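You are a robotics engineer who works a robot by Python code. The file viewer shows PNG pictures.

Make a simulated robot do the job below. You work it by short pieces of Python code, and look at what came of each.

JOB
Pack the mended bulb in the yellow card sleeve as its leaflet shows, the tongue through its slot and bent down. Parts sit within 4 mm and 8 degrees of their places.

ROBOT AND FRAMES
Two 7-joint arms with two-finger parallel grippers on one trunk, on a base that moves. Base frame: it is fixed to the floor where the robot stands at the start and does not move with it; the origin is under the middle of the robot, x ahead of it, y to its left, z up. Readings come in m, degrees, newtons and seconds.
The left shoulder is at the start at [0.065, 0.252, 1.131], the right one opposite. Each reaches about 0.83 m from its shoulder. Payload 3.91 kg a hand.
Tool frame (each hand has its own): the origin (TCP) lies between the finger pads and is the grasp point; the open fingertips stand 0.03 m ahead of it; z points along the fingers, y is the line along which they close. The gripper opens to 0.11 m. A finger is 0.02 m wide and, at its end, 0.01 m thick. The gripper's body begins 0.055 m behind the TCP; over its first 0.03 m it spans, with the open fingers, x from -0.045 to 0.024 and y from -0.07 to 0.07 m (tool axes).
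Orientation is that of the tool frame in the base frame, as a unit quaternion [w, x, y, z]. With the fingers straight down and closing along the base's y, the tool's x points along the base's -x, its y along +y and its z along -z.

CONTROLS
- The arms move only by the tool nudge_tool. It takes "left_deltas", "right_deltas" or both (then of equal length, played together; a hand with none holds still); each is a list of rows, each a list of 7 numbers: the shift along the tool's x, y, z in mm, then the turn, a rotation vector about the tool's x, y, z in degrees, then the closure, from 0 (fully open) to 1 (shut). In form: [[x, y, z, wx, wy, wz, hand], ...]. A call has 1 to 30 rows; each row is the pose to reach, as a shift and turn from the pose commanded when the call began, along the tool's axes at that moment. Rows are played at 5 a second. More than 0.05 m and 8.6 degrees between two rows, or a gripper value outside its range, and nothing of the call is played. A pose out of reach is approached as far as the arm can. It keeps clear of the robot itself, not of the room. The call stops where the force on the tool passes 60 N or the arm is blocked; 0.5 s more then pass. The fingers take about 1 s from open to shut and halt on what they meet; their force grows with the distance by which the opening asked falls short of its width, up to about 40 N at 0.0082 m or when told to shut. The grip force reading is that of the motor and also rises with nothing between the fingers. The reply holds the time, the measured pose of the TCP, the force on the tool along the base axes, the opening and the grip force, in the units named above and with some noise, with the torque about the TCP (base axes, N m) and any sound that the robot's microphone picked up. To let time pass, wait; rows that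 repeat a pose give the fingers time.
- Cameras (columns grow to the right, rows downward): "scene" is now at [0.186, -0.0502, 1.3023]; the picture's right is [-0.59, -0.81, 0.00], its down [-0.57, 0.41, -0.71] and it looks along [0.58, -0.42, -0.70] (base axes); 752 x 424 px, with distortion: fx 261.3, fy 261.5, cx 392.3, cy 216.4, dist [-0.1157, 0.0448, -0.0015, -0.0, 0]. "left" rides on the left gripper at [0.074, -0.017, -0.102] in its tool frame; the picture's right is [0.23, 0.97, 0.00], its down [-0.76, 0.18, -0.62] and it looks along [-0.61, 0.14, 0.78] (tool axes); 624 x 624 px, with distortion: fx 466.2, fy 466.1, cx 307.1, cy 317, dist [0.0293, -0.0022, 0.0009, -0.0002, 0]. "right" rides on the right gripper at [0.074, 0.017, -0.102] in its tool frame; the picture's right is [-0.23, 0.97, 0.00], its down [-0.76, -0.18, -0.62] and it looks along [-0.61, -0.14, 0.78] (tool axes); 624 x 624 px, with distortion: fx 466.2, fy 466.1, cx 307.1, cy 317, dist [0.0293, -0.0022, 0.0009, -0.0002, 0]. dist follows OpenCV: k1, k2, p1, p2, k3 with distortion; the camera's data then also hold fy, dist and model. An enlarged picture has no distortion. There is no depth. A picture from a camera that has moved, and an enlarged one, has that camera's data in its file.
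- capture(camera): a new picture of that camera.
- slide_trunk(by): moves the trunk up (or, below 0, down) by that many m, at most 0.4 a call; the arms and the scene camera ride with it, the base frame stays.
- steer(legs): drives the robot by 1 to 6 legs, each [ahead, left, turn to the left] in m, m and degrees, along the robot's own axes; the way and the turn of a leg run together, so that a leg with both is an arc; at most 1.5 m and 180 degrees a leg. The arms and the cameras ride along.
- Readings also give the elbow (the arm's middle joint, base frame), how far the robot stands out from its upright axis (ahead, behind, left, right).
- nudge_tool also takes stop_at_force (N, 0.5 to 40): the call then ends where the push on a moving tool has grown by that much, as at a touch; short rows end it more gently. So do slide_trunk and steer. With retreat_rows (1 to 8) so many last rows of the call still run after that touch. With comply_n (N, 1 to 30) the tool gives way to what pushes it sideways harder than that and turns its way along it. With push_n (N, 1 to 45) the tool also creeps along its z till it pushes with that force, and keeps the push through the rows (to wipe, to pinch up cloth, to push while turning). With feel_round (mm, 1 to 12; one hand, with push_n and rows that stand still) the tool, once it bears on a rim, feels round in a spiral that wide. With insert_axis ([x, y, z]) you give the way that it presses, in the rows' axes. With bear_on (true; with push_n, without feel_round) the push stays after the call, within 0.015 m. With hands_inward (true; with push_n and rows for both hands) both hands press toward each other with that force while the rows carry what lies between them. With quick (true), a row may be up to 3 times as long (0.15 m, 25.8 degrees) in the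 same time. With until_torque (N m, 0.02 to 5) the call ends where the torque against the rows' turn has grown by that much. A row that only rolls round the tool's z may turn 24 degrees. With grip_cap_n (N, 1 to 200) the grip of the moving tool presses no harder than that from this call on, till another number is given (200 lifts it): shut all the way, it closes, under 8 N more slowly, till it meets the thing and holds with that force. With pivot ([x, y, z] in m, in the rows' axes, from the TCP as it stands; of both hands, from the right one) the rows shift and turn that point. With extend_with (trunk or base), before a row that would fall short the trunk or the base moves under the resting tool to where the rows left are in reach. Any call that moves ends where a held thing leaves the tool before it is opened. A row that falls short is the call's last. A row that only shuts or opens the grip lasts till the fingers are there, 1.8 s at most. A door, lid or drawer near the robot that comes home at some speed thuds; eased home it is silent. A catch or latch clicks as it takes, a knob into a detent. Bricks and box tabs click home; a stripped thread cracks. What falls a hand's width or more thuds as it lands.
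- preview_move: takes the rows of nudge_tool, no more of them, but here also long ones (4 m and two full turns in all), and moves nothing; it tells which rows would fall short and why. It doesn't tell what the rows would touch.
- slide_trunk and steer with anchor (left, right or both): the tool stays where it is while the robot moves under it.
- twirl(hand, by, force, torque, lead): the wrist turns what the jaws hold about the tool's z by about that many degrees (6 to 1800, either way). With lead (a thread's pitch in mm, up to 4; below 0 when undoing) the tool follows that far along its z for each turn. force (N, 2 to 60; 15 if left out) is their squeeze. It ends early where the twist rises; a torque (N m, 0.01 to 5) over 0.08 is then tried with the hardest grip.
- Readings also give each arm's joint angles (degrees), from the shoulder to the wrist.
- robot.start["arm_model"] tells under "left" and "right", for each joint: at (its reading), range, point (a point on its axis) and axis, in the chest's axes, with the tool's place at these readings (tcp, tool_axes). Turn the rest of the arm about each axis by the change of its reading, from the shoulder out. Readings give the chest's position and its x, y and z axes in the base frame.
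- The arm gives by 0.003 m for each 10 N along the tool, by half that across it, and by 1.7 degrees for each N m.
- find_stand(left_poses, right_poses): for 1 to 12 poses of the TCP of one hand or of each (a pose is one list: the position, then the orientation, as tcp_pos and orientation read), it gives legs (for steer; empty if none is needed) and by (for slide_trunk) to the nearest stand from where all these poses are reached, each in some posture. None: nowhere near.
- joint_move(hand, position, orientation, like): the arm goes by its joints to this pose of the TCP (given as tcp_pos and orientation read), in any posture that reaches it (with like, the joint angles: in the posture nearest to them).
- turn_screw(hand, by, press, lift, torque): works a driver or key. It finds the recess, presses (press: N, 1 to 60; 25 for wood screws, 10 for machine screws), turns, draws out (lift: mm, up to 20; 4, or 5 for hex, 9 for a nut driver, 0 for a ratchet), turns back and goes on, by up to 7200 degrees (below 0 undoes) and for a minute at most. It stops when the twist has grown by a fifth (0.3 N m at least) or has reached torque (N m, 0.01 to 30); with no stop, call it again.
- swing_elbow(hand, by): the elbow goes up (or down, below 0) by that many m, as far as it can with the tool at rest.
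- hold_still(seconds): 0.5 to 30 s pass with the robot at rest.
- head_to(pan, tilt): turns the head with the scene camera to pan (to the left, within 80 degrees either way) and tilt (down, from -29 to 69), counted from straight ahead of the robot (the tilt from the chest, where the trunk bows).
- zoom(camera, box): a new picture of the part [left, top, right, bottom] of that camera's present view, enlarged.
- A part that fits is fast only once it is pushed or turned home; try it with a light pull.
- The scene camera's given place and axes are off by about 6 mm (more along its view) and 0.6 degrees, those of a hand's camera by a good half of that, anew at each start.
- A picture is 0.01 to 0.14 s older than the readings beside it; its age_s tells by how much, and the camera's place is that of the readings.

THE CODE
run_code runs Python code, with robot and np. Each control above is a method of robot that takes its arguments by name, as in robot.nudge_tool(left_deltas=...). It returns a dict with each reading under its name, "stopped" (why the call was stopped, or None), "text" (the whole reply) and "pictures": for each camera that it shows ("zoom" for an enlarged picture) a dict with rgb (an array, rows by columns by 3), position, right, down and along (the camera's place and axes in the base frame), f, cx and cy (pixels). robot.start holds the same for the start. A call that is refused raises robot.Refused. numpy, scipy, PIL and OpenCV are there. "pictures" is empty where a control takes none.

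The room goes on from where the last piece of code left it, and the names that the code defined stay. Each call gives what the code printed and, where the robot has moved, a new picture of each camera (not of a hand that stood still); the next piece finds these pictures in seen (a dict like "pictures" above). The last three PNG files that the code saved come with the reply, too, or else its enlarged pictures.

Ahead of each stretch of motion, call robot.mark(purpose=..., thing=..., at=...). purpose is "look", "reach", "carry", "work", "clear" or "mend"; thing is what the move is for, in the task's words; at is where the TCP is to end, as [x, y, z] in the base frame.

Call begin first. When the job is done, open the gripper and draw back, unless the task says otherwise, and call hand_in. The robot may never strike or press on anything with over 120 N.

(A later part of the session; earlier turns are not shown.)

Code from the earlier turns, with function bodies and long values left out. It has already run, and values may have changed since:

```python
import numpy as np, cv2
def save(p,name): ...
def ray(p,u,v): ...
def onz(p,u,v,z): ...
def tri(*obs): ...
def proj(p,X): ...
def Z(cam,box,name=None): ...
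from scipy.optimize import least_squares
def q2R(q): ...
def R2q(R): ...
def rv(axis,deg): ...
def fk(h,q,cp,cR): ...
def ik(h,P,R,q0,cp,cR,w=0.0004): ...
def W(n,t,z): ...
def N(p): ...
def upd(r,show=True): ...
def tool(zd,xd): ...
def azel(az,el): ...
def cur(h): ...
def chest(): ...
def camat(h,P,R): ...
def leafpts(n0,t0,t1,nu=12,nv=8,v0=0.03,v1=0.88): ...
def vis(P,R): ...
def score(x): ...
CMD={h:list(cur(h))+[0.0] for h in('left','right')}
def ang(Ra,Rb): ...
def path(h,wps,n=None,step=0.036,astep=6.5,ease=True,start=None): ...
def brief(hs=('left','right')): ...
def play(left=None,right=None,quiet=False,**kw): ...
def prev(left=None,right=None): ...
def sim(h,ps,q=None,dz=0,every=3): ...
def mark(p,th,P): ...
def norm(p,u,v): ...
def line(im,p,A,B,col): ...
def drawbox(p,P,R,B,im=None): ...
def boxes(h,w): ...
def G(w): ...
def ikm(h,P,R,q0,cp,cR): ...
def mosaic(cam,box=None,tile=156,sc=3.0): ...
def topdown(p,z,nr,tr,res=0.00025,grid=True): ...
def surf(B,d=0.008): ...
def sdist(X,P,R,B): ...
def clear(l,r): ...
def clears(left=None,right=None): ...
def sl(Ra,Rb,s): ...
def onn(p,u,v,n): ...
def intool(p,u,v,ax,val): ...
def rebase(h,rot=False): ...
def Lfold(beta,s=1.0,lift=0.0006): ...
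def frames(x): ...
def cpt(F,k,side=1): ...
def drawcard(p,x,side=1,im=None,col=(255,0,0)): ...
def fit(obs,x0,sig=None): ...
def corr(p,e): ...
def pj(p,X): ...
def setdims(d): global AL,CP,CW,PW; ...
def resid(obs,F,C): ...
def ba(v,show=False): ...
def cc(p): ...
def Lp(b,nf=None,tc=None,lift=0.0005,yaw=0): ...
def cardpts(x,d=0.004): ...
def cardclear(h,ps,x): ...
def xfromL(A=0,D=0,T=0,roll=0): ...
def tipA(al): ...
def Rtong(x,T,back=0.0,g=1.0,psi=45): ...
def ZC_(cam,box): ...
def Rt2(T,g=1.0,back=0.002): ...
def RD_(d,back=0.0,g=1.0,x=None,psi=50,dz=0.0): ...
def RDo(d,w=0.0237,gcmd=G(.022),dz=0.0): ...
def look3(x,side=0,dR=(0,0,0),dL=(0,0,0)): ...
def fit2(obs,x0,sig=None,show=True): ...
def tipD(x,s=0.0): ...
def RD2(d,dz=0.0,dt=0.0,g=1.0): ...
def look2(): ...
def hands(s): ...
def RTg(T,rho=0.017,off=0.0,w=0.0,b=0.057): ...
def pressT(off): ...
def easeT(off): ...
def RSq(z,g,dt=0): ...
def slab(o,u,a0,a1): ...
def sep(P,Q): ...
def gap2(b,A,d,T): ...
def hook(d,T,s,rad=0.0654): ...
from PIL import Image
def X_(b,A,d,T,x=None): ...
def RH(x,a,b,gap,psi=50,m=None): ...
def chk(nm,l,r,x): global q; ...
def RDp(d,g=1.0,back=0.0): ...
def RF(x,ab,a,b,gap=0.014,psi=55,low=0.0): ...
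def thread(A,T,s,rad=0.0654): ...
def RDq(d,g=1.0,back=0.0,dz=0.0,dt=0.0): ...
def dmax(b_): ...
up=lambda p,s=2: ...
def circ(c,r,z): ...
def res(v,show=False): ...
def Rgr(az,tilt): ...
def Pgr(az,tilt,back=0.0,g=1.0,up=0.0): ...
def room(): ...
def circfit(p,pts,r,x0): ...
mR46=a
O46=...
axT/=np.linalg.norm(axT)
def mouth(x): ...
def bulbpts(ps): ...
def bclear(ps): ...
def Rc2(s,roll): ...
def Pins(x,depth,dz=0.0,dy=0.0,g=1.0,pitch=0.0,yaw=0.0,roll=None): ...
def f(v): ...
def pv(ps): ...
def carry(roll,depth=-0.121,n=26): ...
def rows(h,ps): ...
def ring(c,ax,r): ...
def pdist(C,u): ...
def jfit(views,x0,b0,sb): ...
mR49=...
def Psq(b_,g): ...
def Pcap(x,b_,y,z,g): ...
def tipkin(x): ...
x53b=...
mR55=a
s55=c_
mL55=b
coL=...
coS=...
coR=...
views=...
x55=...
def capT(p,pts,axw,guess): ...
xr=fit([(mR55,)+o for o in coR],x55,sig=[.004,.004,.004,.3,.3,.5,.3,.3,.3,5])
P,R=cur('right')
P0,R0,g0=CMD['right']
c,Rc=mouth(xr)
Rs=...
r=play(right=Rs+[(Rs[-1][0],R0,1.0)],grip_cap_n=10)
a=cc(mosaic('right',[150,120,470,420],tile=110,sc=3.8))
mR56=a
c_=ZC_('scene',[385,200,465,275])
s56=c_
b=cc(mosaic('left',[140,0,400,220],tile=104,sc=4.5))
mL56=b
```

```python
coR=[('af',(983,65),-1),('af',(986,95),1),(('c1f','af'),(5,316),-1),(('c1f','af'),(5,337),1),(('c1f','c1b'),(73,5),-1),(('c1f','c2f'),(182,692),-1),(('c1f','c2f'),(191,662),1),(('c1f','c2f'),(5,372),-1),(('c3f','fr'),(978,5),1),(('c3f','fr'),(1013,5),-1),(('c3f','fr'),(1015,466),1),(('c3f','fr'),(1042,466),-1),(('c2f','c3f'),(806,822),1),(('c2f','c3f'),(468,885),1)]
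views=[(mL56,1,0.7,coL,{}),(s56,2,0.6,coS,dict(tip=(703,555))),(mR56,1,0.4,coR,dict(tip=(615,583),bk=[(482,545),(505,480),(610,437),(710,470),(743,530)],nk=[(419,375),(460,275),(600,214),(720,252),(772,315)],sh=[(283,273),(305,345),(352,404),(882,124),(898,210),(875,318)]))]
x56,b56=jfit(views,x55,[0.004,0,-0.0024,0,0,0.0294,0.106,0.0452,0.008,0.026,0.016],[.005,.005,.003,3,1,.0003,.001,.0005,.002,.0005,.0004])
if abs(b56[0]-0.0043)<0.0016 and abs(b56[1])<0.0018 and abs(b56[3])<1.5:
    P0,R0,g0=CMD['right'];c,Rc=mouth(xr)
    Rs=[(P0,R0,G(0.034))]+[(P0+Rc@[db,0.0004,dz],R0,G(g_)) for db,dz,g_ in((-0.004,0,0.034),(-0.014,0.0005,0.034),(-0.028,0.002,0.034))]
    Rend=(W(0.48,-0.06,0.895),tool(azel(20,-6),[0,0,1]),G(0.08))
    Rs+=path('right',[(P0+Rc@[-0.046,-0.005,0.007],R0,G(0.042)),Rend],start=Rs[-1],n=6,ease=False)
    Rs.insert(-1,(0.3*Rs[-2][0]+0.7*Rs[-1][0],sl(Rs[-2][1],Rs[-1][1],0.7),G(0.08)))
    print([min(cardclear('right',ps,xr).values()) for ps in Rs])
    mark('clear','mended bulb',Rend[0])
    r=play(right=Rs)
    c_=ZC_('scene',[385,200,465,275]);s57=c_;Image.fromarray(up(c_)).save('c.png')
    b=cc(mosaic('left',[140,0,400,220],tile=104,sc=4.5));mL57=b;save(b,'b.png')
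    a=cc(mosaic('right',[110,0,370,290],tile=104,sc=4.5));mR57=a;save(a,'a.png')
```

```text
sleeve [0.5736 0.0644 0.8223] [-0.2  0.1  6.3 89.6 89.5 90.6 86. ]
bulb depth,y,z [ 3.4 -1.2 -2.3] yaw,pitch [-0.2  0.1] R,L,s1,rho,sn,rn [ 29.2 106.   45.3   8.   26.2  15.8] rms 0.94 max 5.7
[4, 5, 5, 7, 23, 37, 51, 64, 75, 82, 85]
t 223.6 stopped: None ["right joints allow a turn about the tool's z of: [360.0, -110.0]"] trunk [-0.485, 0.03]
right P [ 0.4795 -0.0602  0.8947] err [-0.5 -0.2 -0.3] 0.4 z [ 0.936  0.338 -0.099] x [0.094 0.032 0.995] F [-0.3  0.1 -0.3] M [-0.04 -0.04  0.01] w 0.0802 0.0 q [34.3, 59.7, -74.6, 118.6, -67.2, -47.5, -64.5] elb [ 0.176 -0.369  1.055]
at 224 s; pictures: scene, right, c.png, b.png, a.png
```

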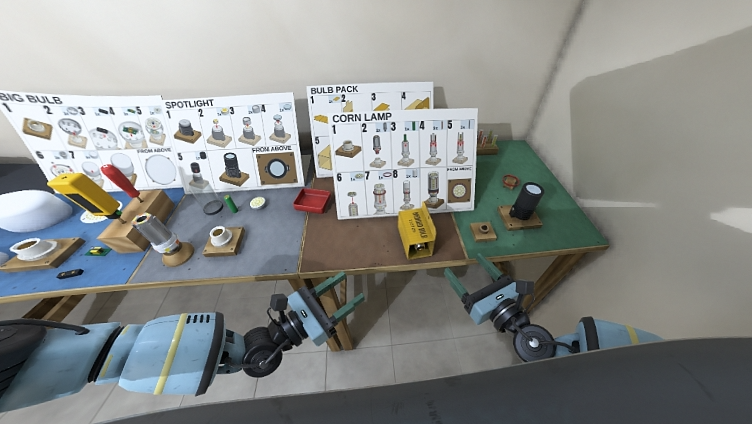

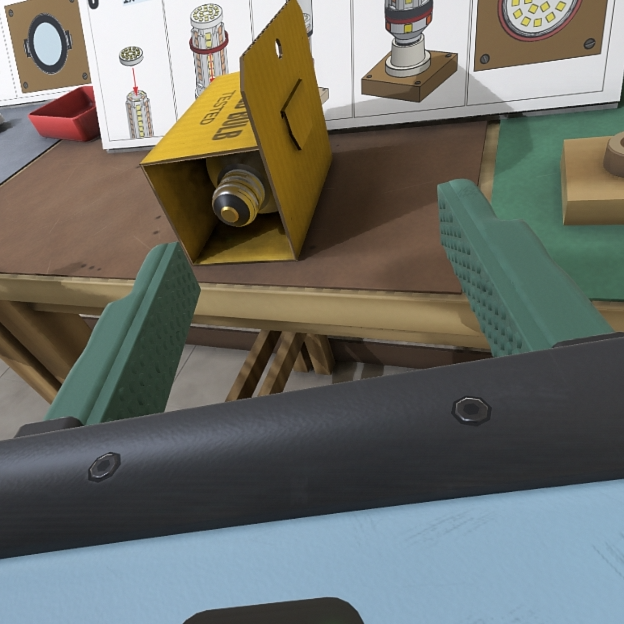

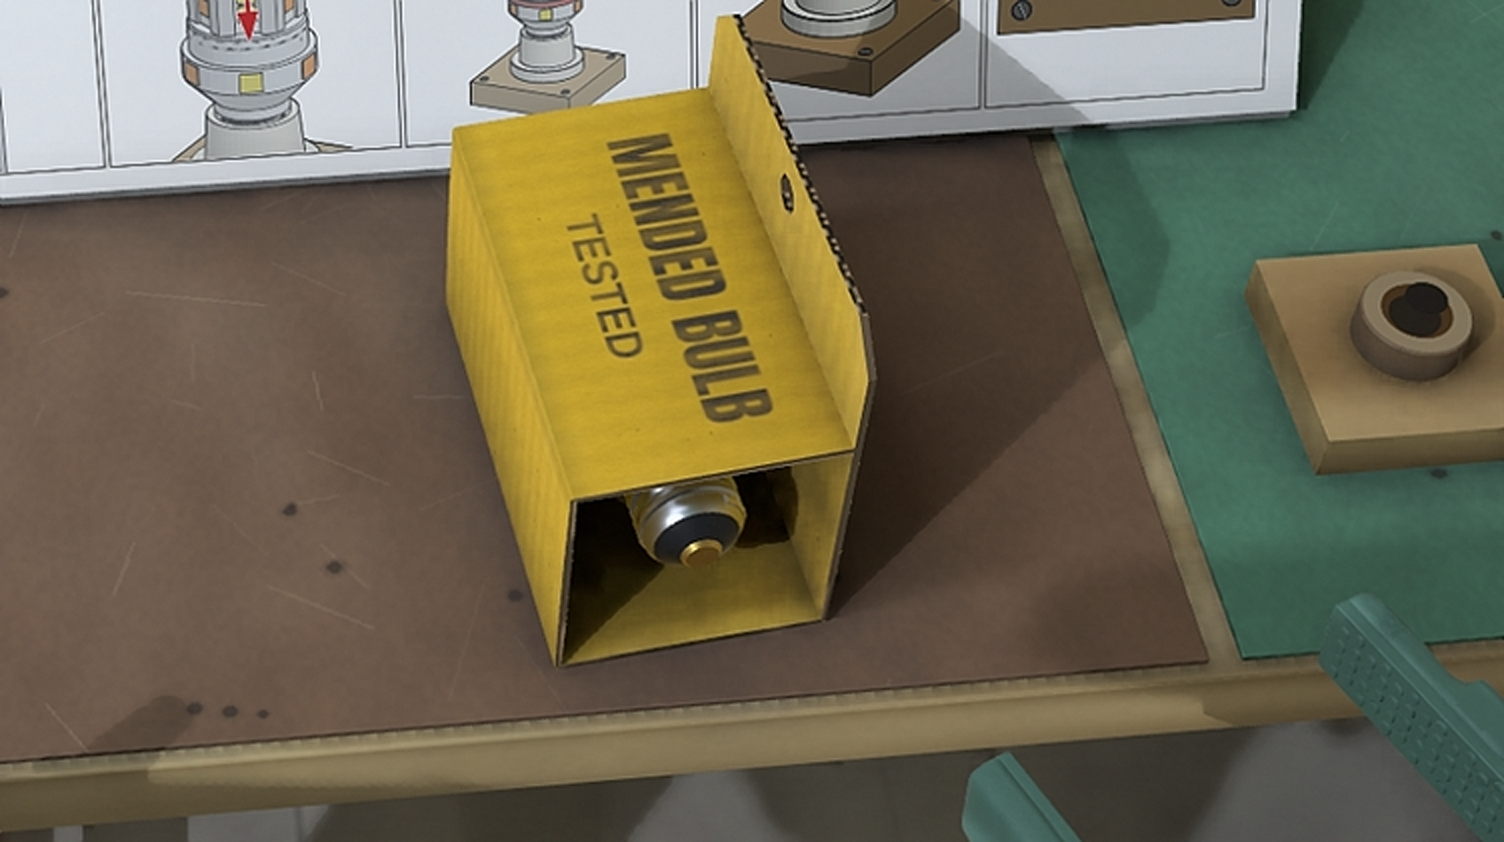

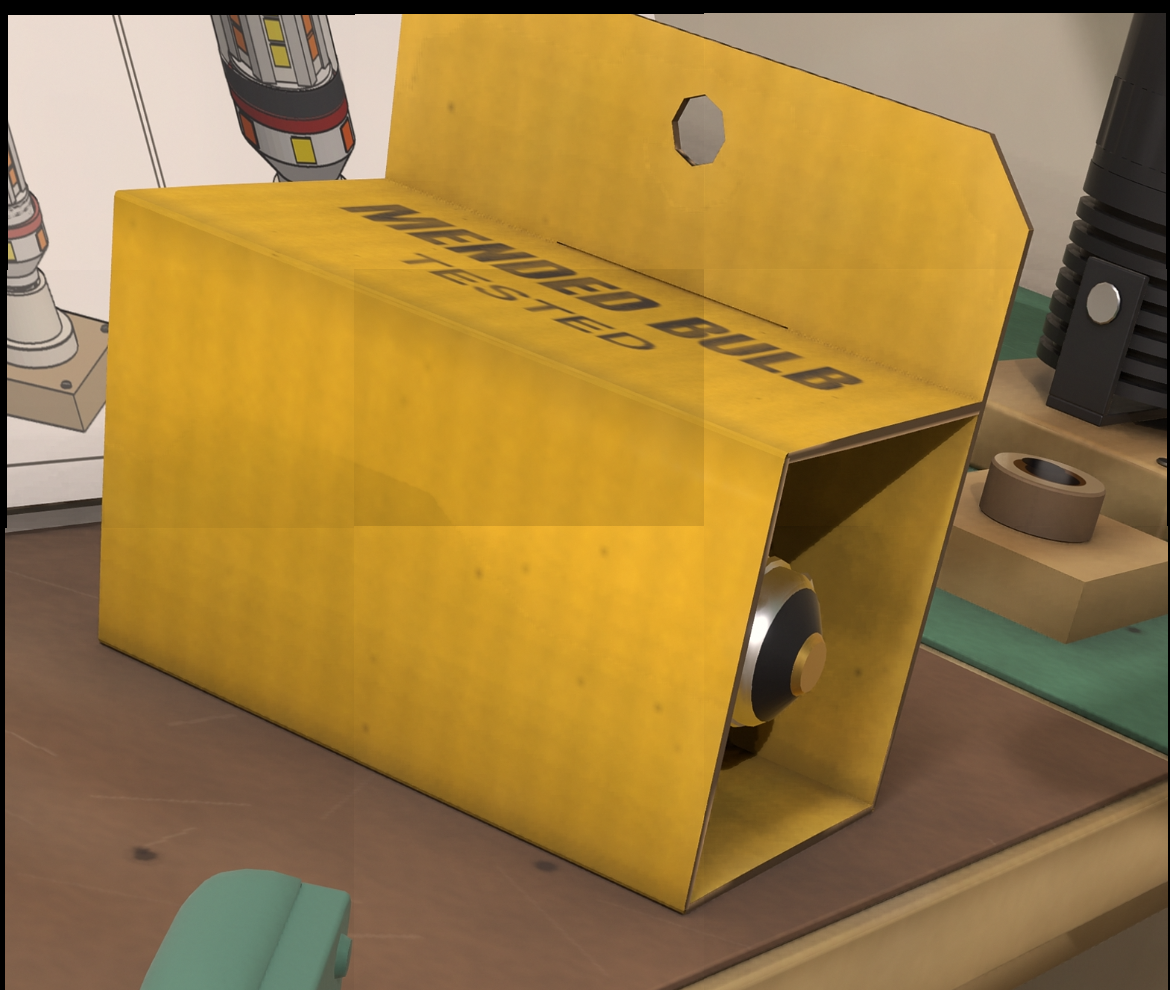

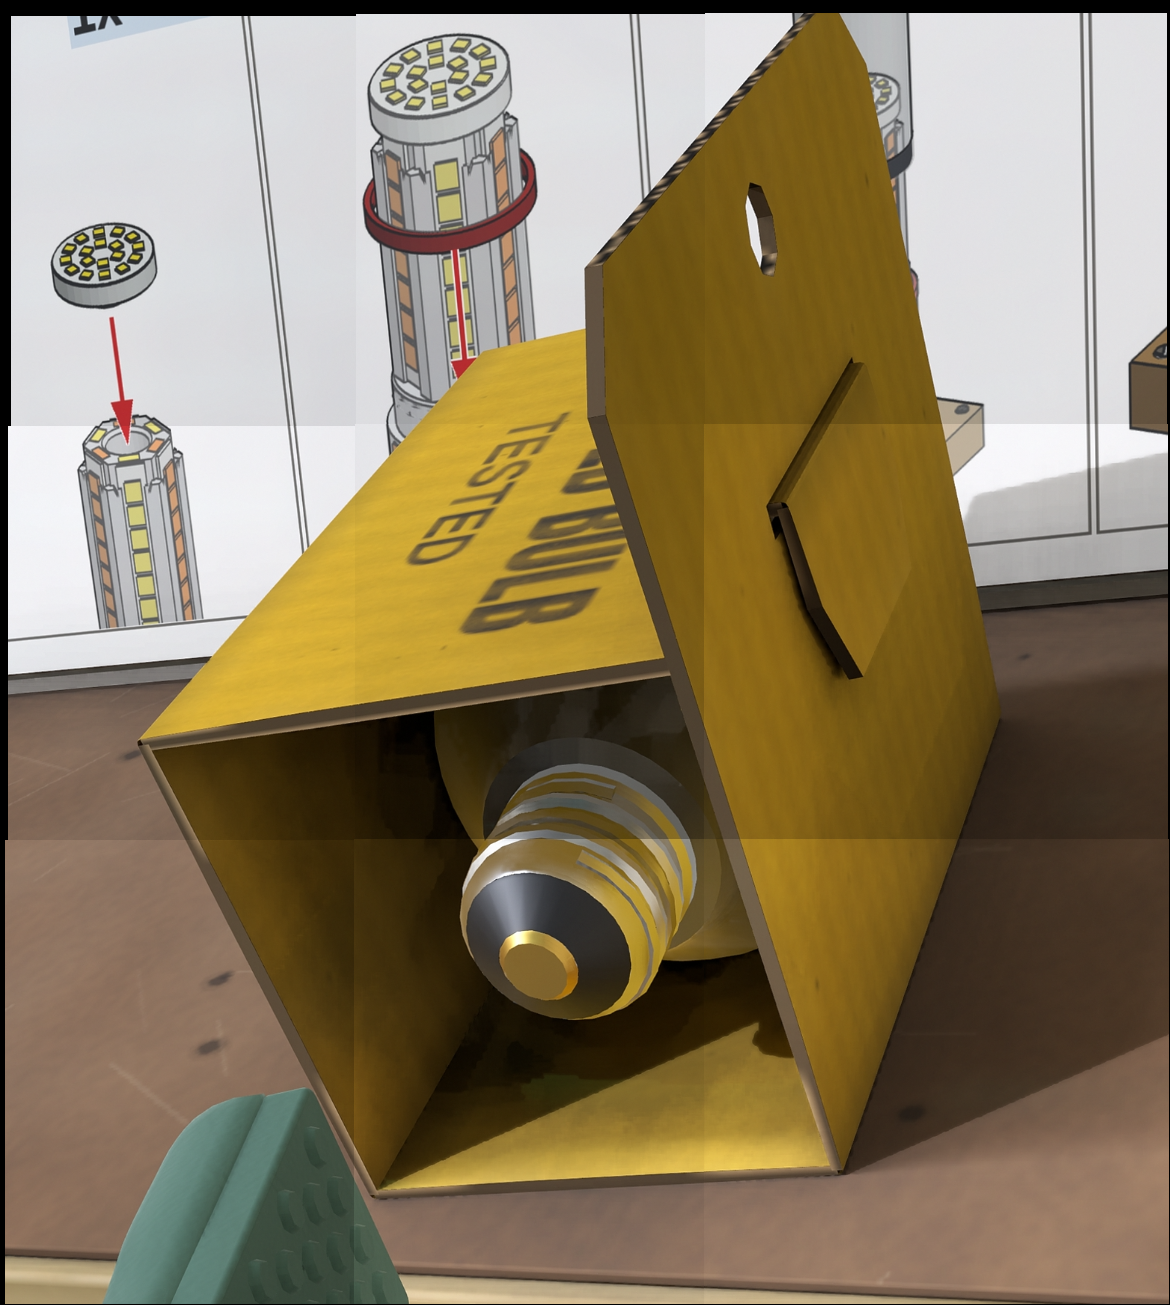

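```python
coR=[('c1f',(148,746),0),('c2f',(376,1191),0),('c3f',(838,1168),0),('c3b',(999,717),-1),('af',(665,658),-1),('af',(670,674),1),('fr',(606,416),-1),('fr',(588,418),1),('fr2',(603,263),-1),('fr2',(585,267),1),('c1b',(482,351),-1),('br',(866,63),-1),('tf',(862,676),-1),('tf',(848,679),1),('tf2',(822,608),-1),('tcf',(789,508),-1),('tcb',(865,365),-1),('tb',(910,568),-1)]
x57=fit2([(mL57,)+o for o in coL]+[(mR57,)+o for o in coR],X_(89.6,89.4,90.5,88,x56),sig=[.003,.003,.0005,.2,.2,2]+[10]*4)
views=[(mL57,1,0.7,coL,dict(tip=(813,662))),(s57,2,0.6,coS,dict(tip=(703,556))),(mR57,1,0.5,coR,dict(tip=(536,971),bk=[(467,920),(490,882),(530,871),(595,898),(631,960),(615,1006),(575,1019)],nk=[(484,810),(515,758),(585,738),(665,765),(722,870)],sh=[(435,715),(450,795),(700,961),(755,951)]))]
x57b,b57=jfit(views,x57,[0.004,0,-0.0024,0,0,0.0294,0.106,0.0452,0.008,0.026,0.016],[.005,.005,.003,3,1,.0003,.001,.0005,.002,.0005,.0004])
r=upd(robot.hold_still(seconds=4),False)
a=cc(mosaic('right',[110,0,370,290],tile=104,sc=4.5))
Image.fromarray(np.hstack([mR57['rgb'][300:1200,420:1020],a['rgb'][300:1200,420:1020]])).save('a.png')
save(robot.start['pictures']['scene'],'b.png')
```

```text
fit [0.5728 0.0648 0.8223] [-0.2 -0.   6.  90.  89.1 90.  87.7] res [-0.5  0.9 -0.4 -0.5  0.   0.3  0.7  0.   0.1 -0.8 -0.   0.7  0.3 -0.1
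  0.  -0.4 -0.9 -0.4  0.1  0.3 -1.  -0.4  1.3 -0.7  0.6 -0.1  0.5 -0.8
 -0.6 -0.4  0.7 -0.  -0.5  0.7  0.8  0.2 -1.2  0.6 -0.5  0.7 -0.1  0.5
  0.8  0.2 -0.8 -0.3 -0.4 -0.5  1.1 -0.  -0.1  0.6]
sleeve [0.5733 0.0648 0.8222] [-0.3 -0.   6.2 89.9 89.1 90.3 88. ]
bulb depth,y,z [ 3.7 -1.6 -3. ] yaw,pitch [-0.2 -0.1] R,L,s1,rho,sn,rn [ 29.4 106.   45.2   8.   26.1  15.9] rms 0.9 max 6.2
at 228 s; pictures: scene, a.png, b.png
```

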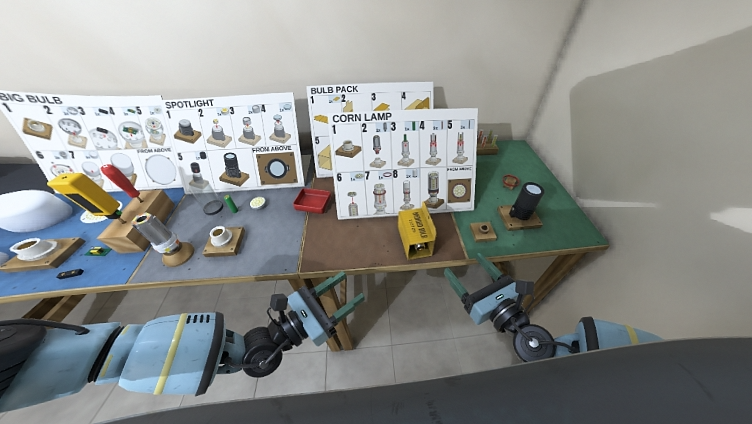

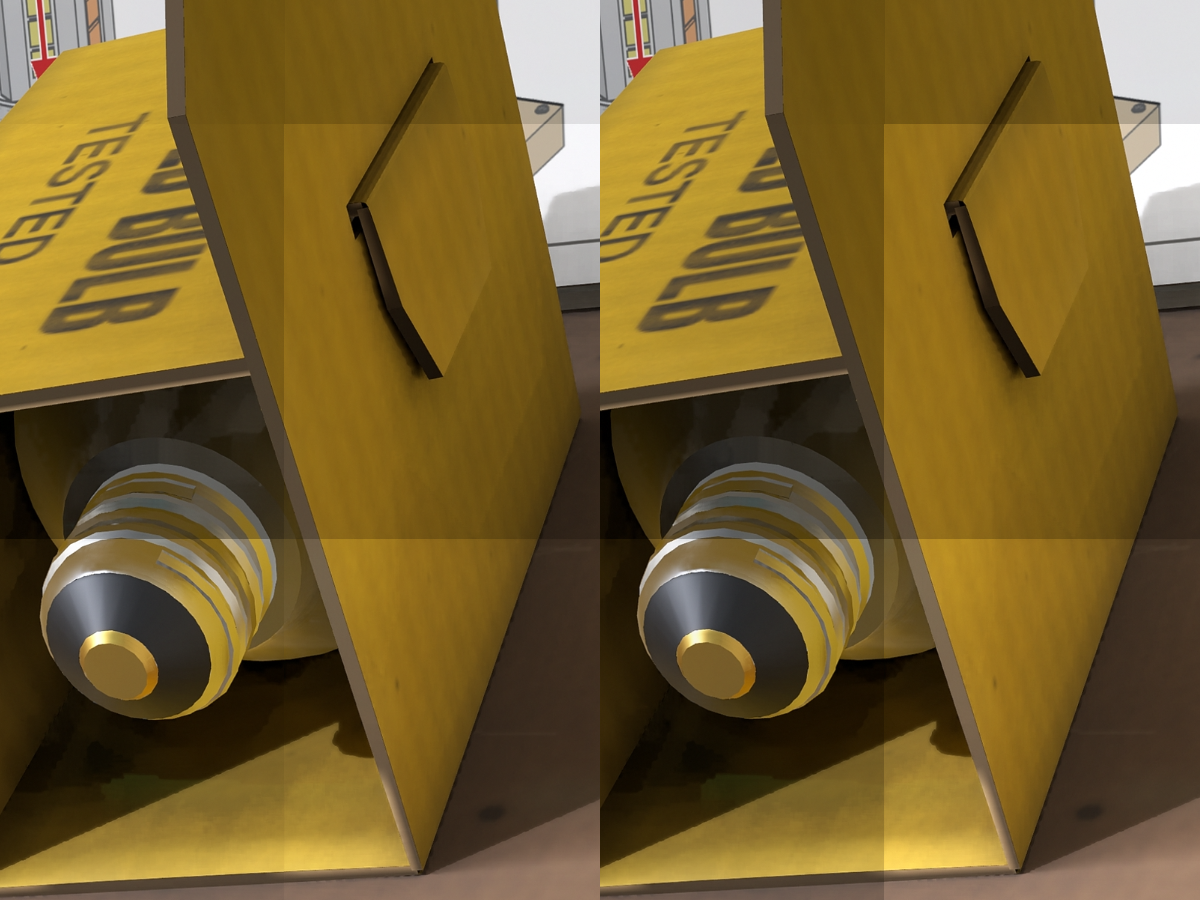

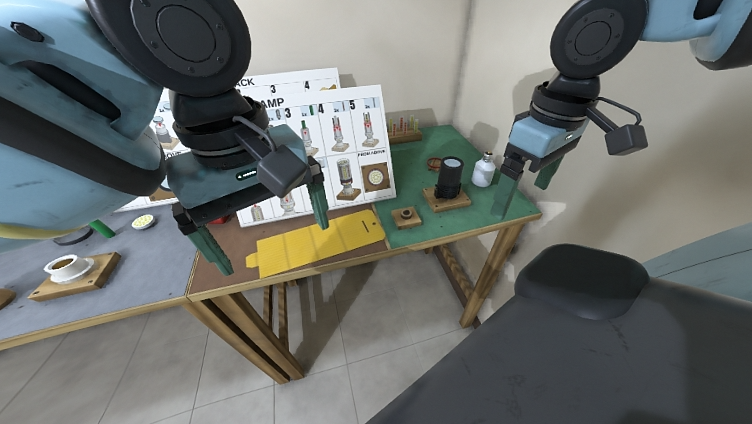

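Request:
hand_in()

```text
Handed in.
```

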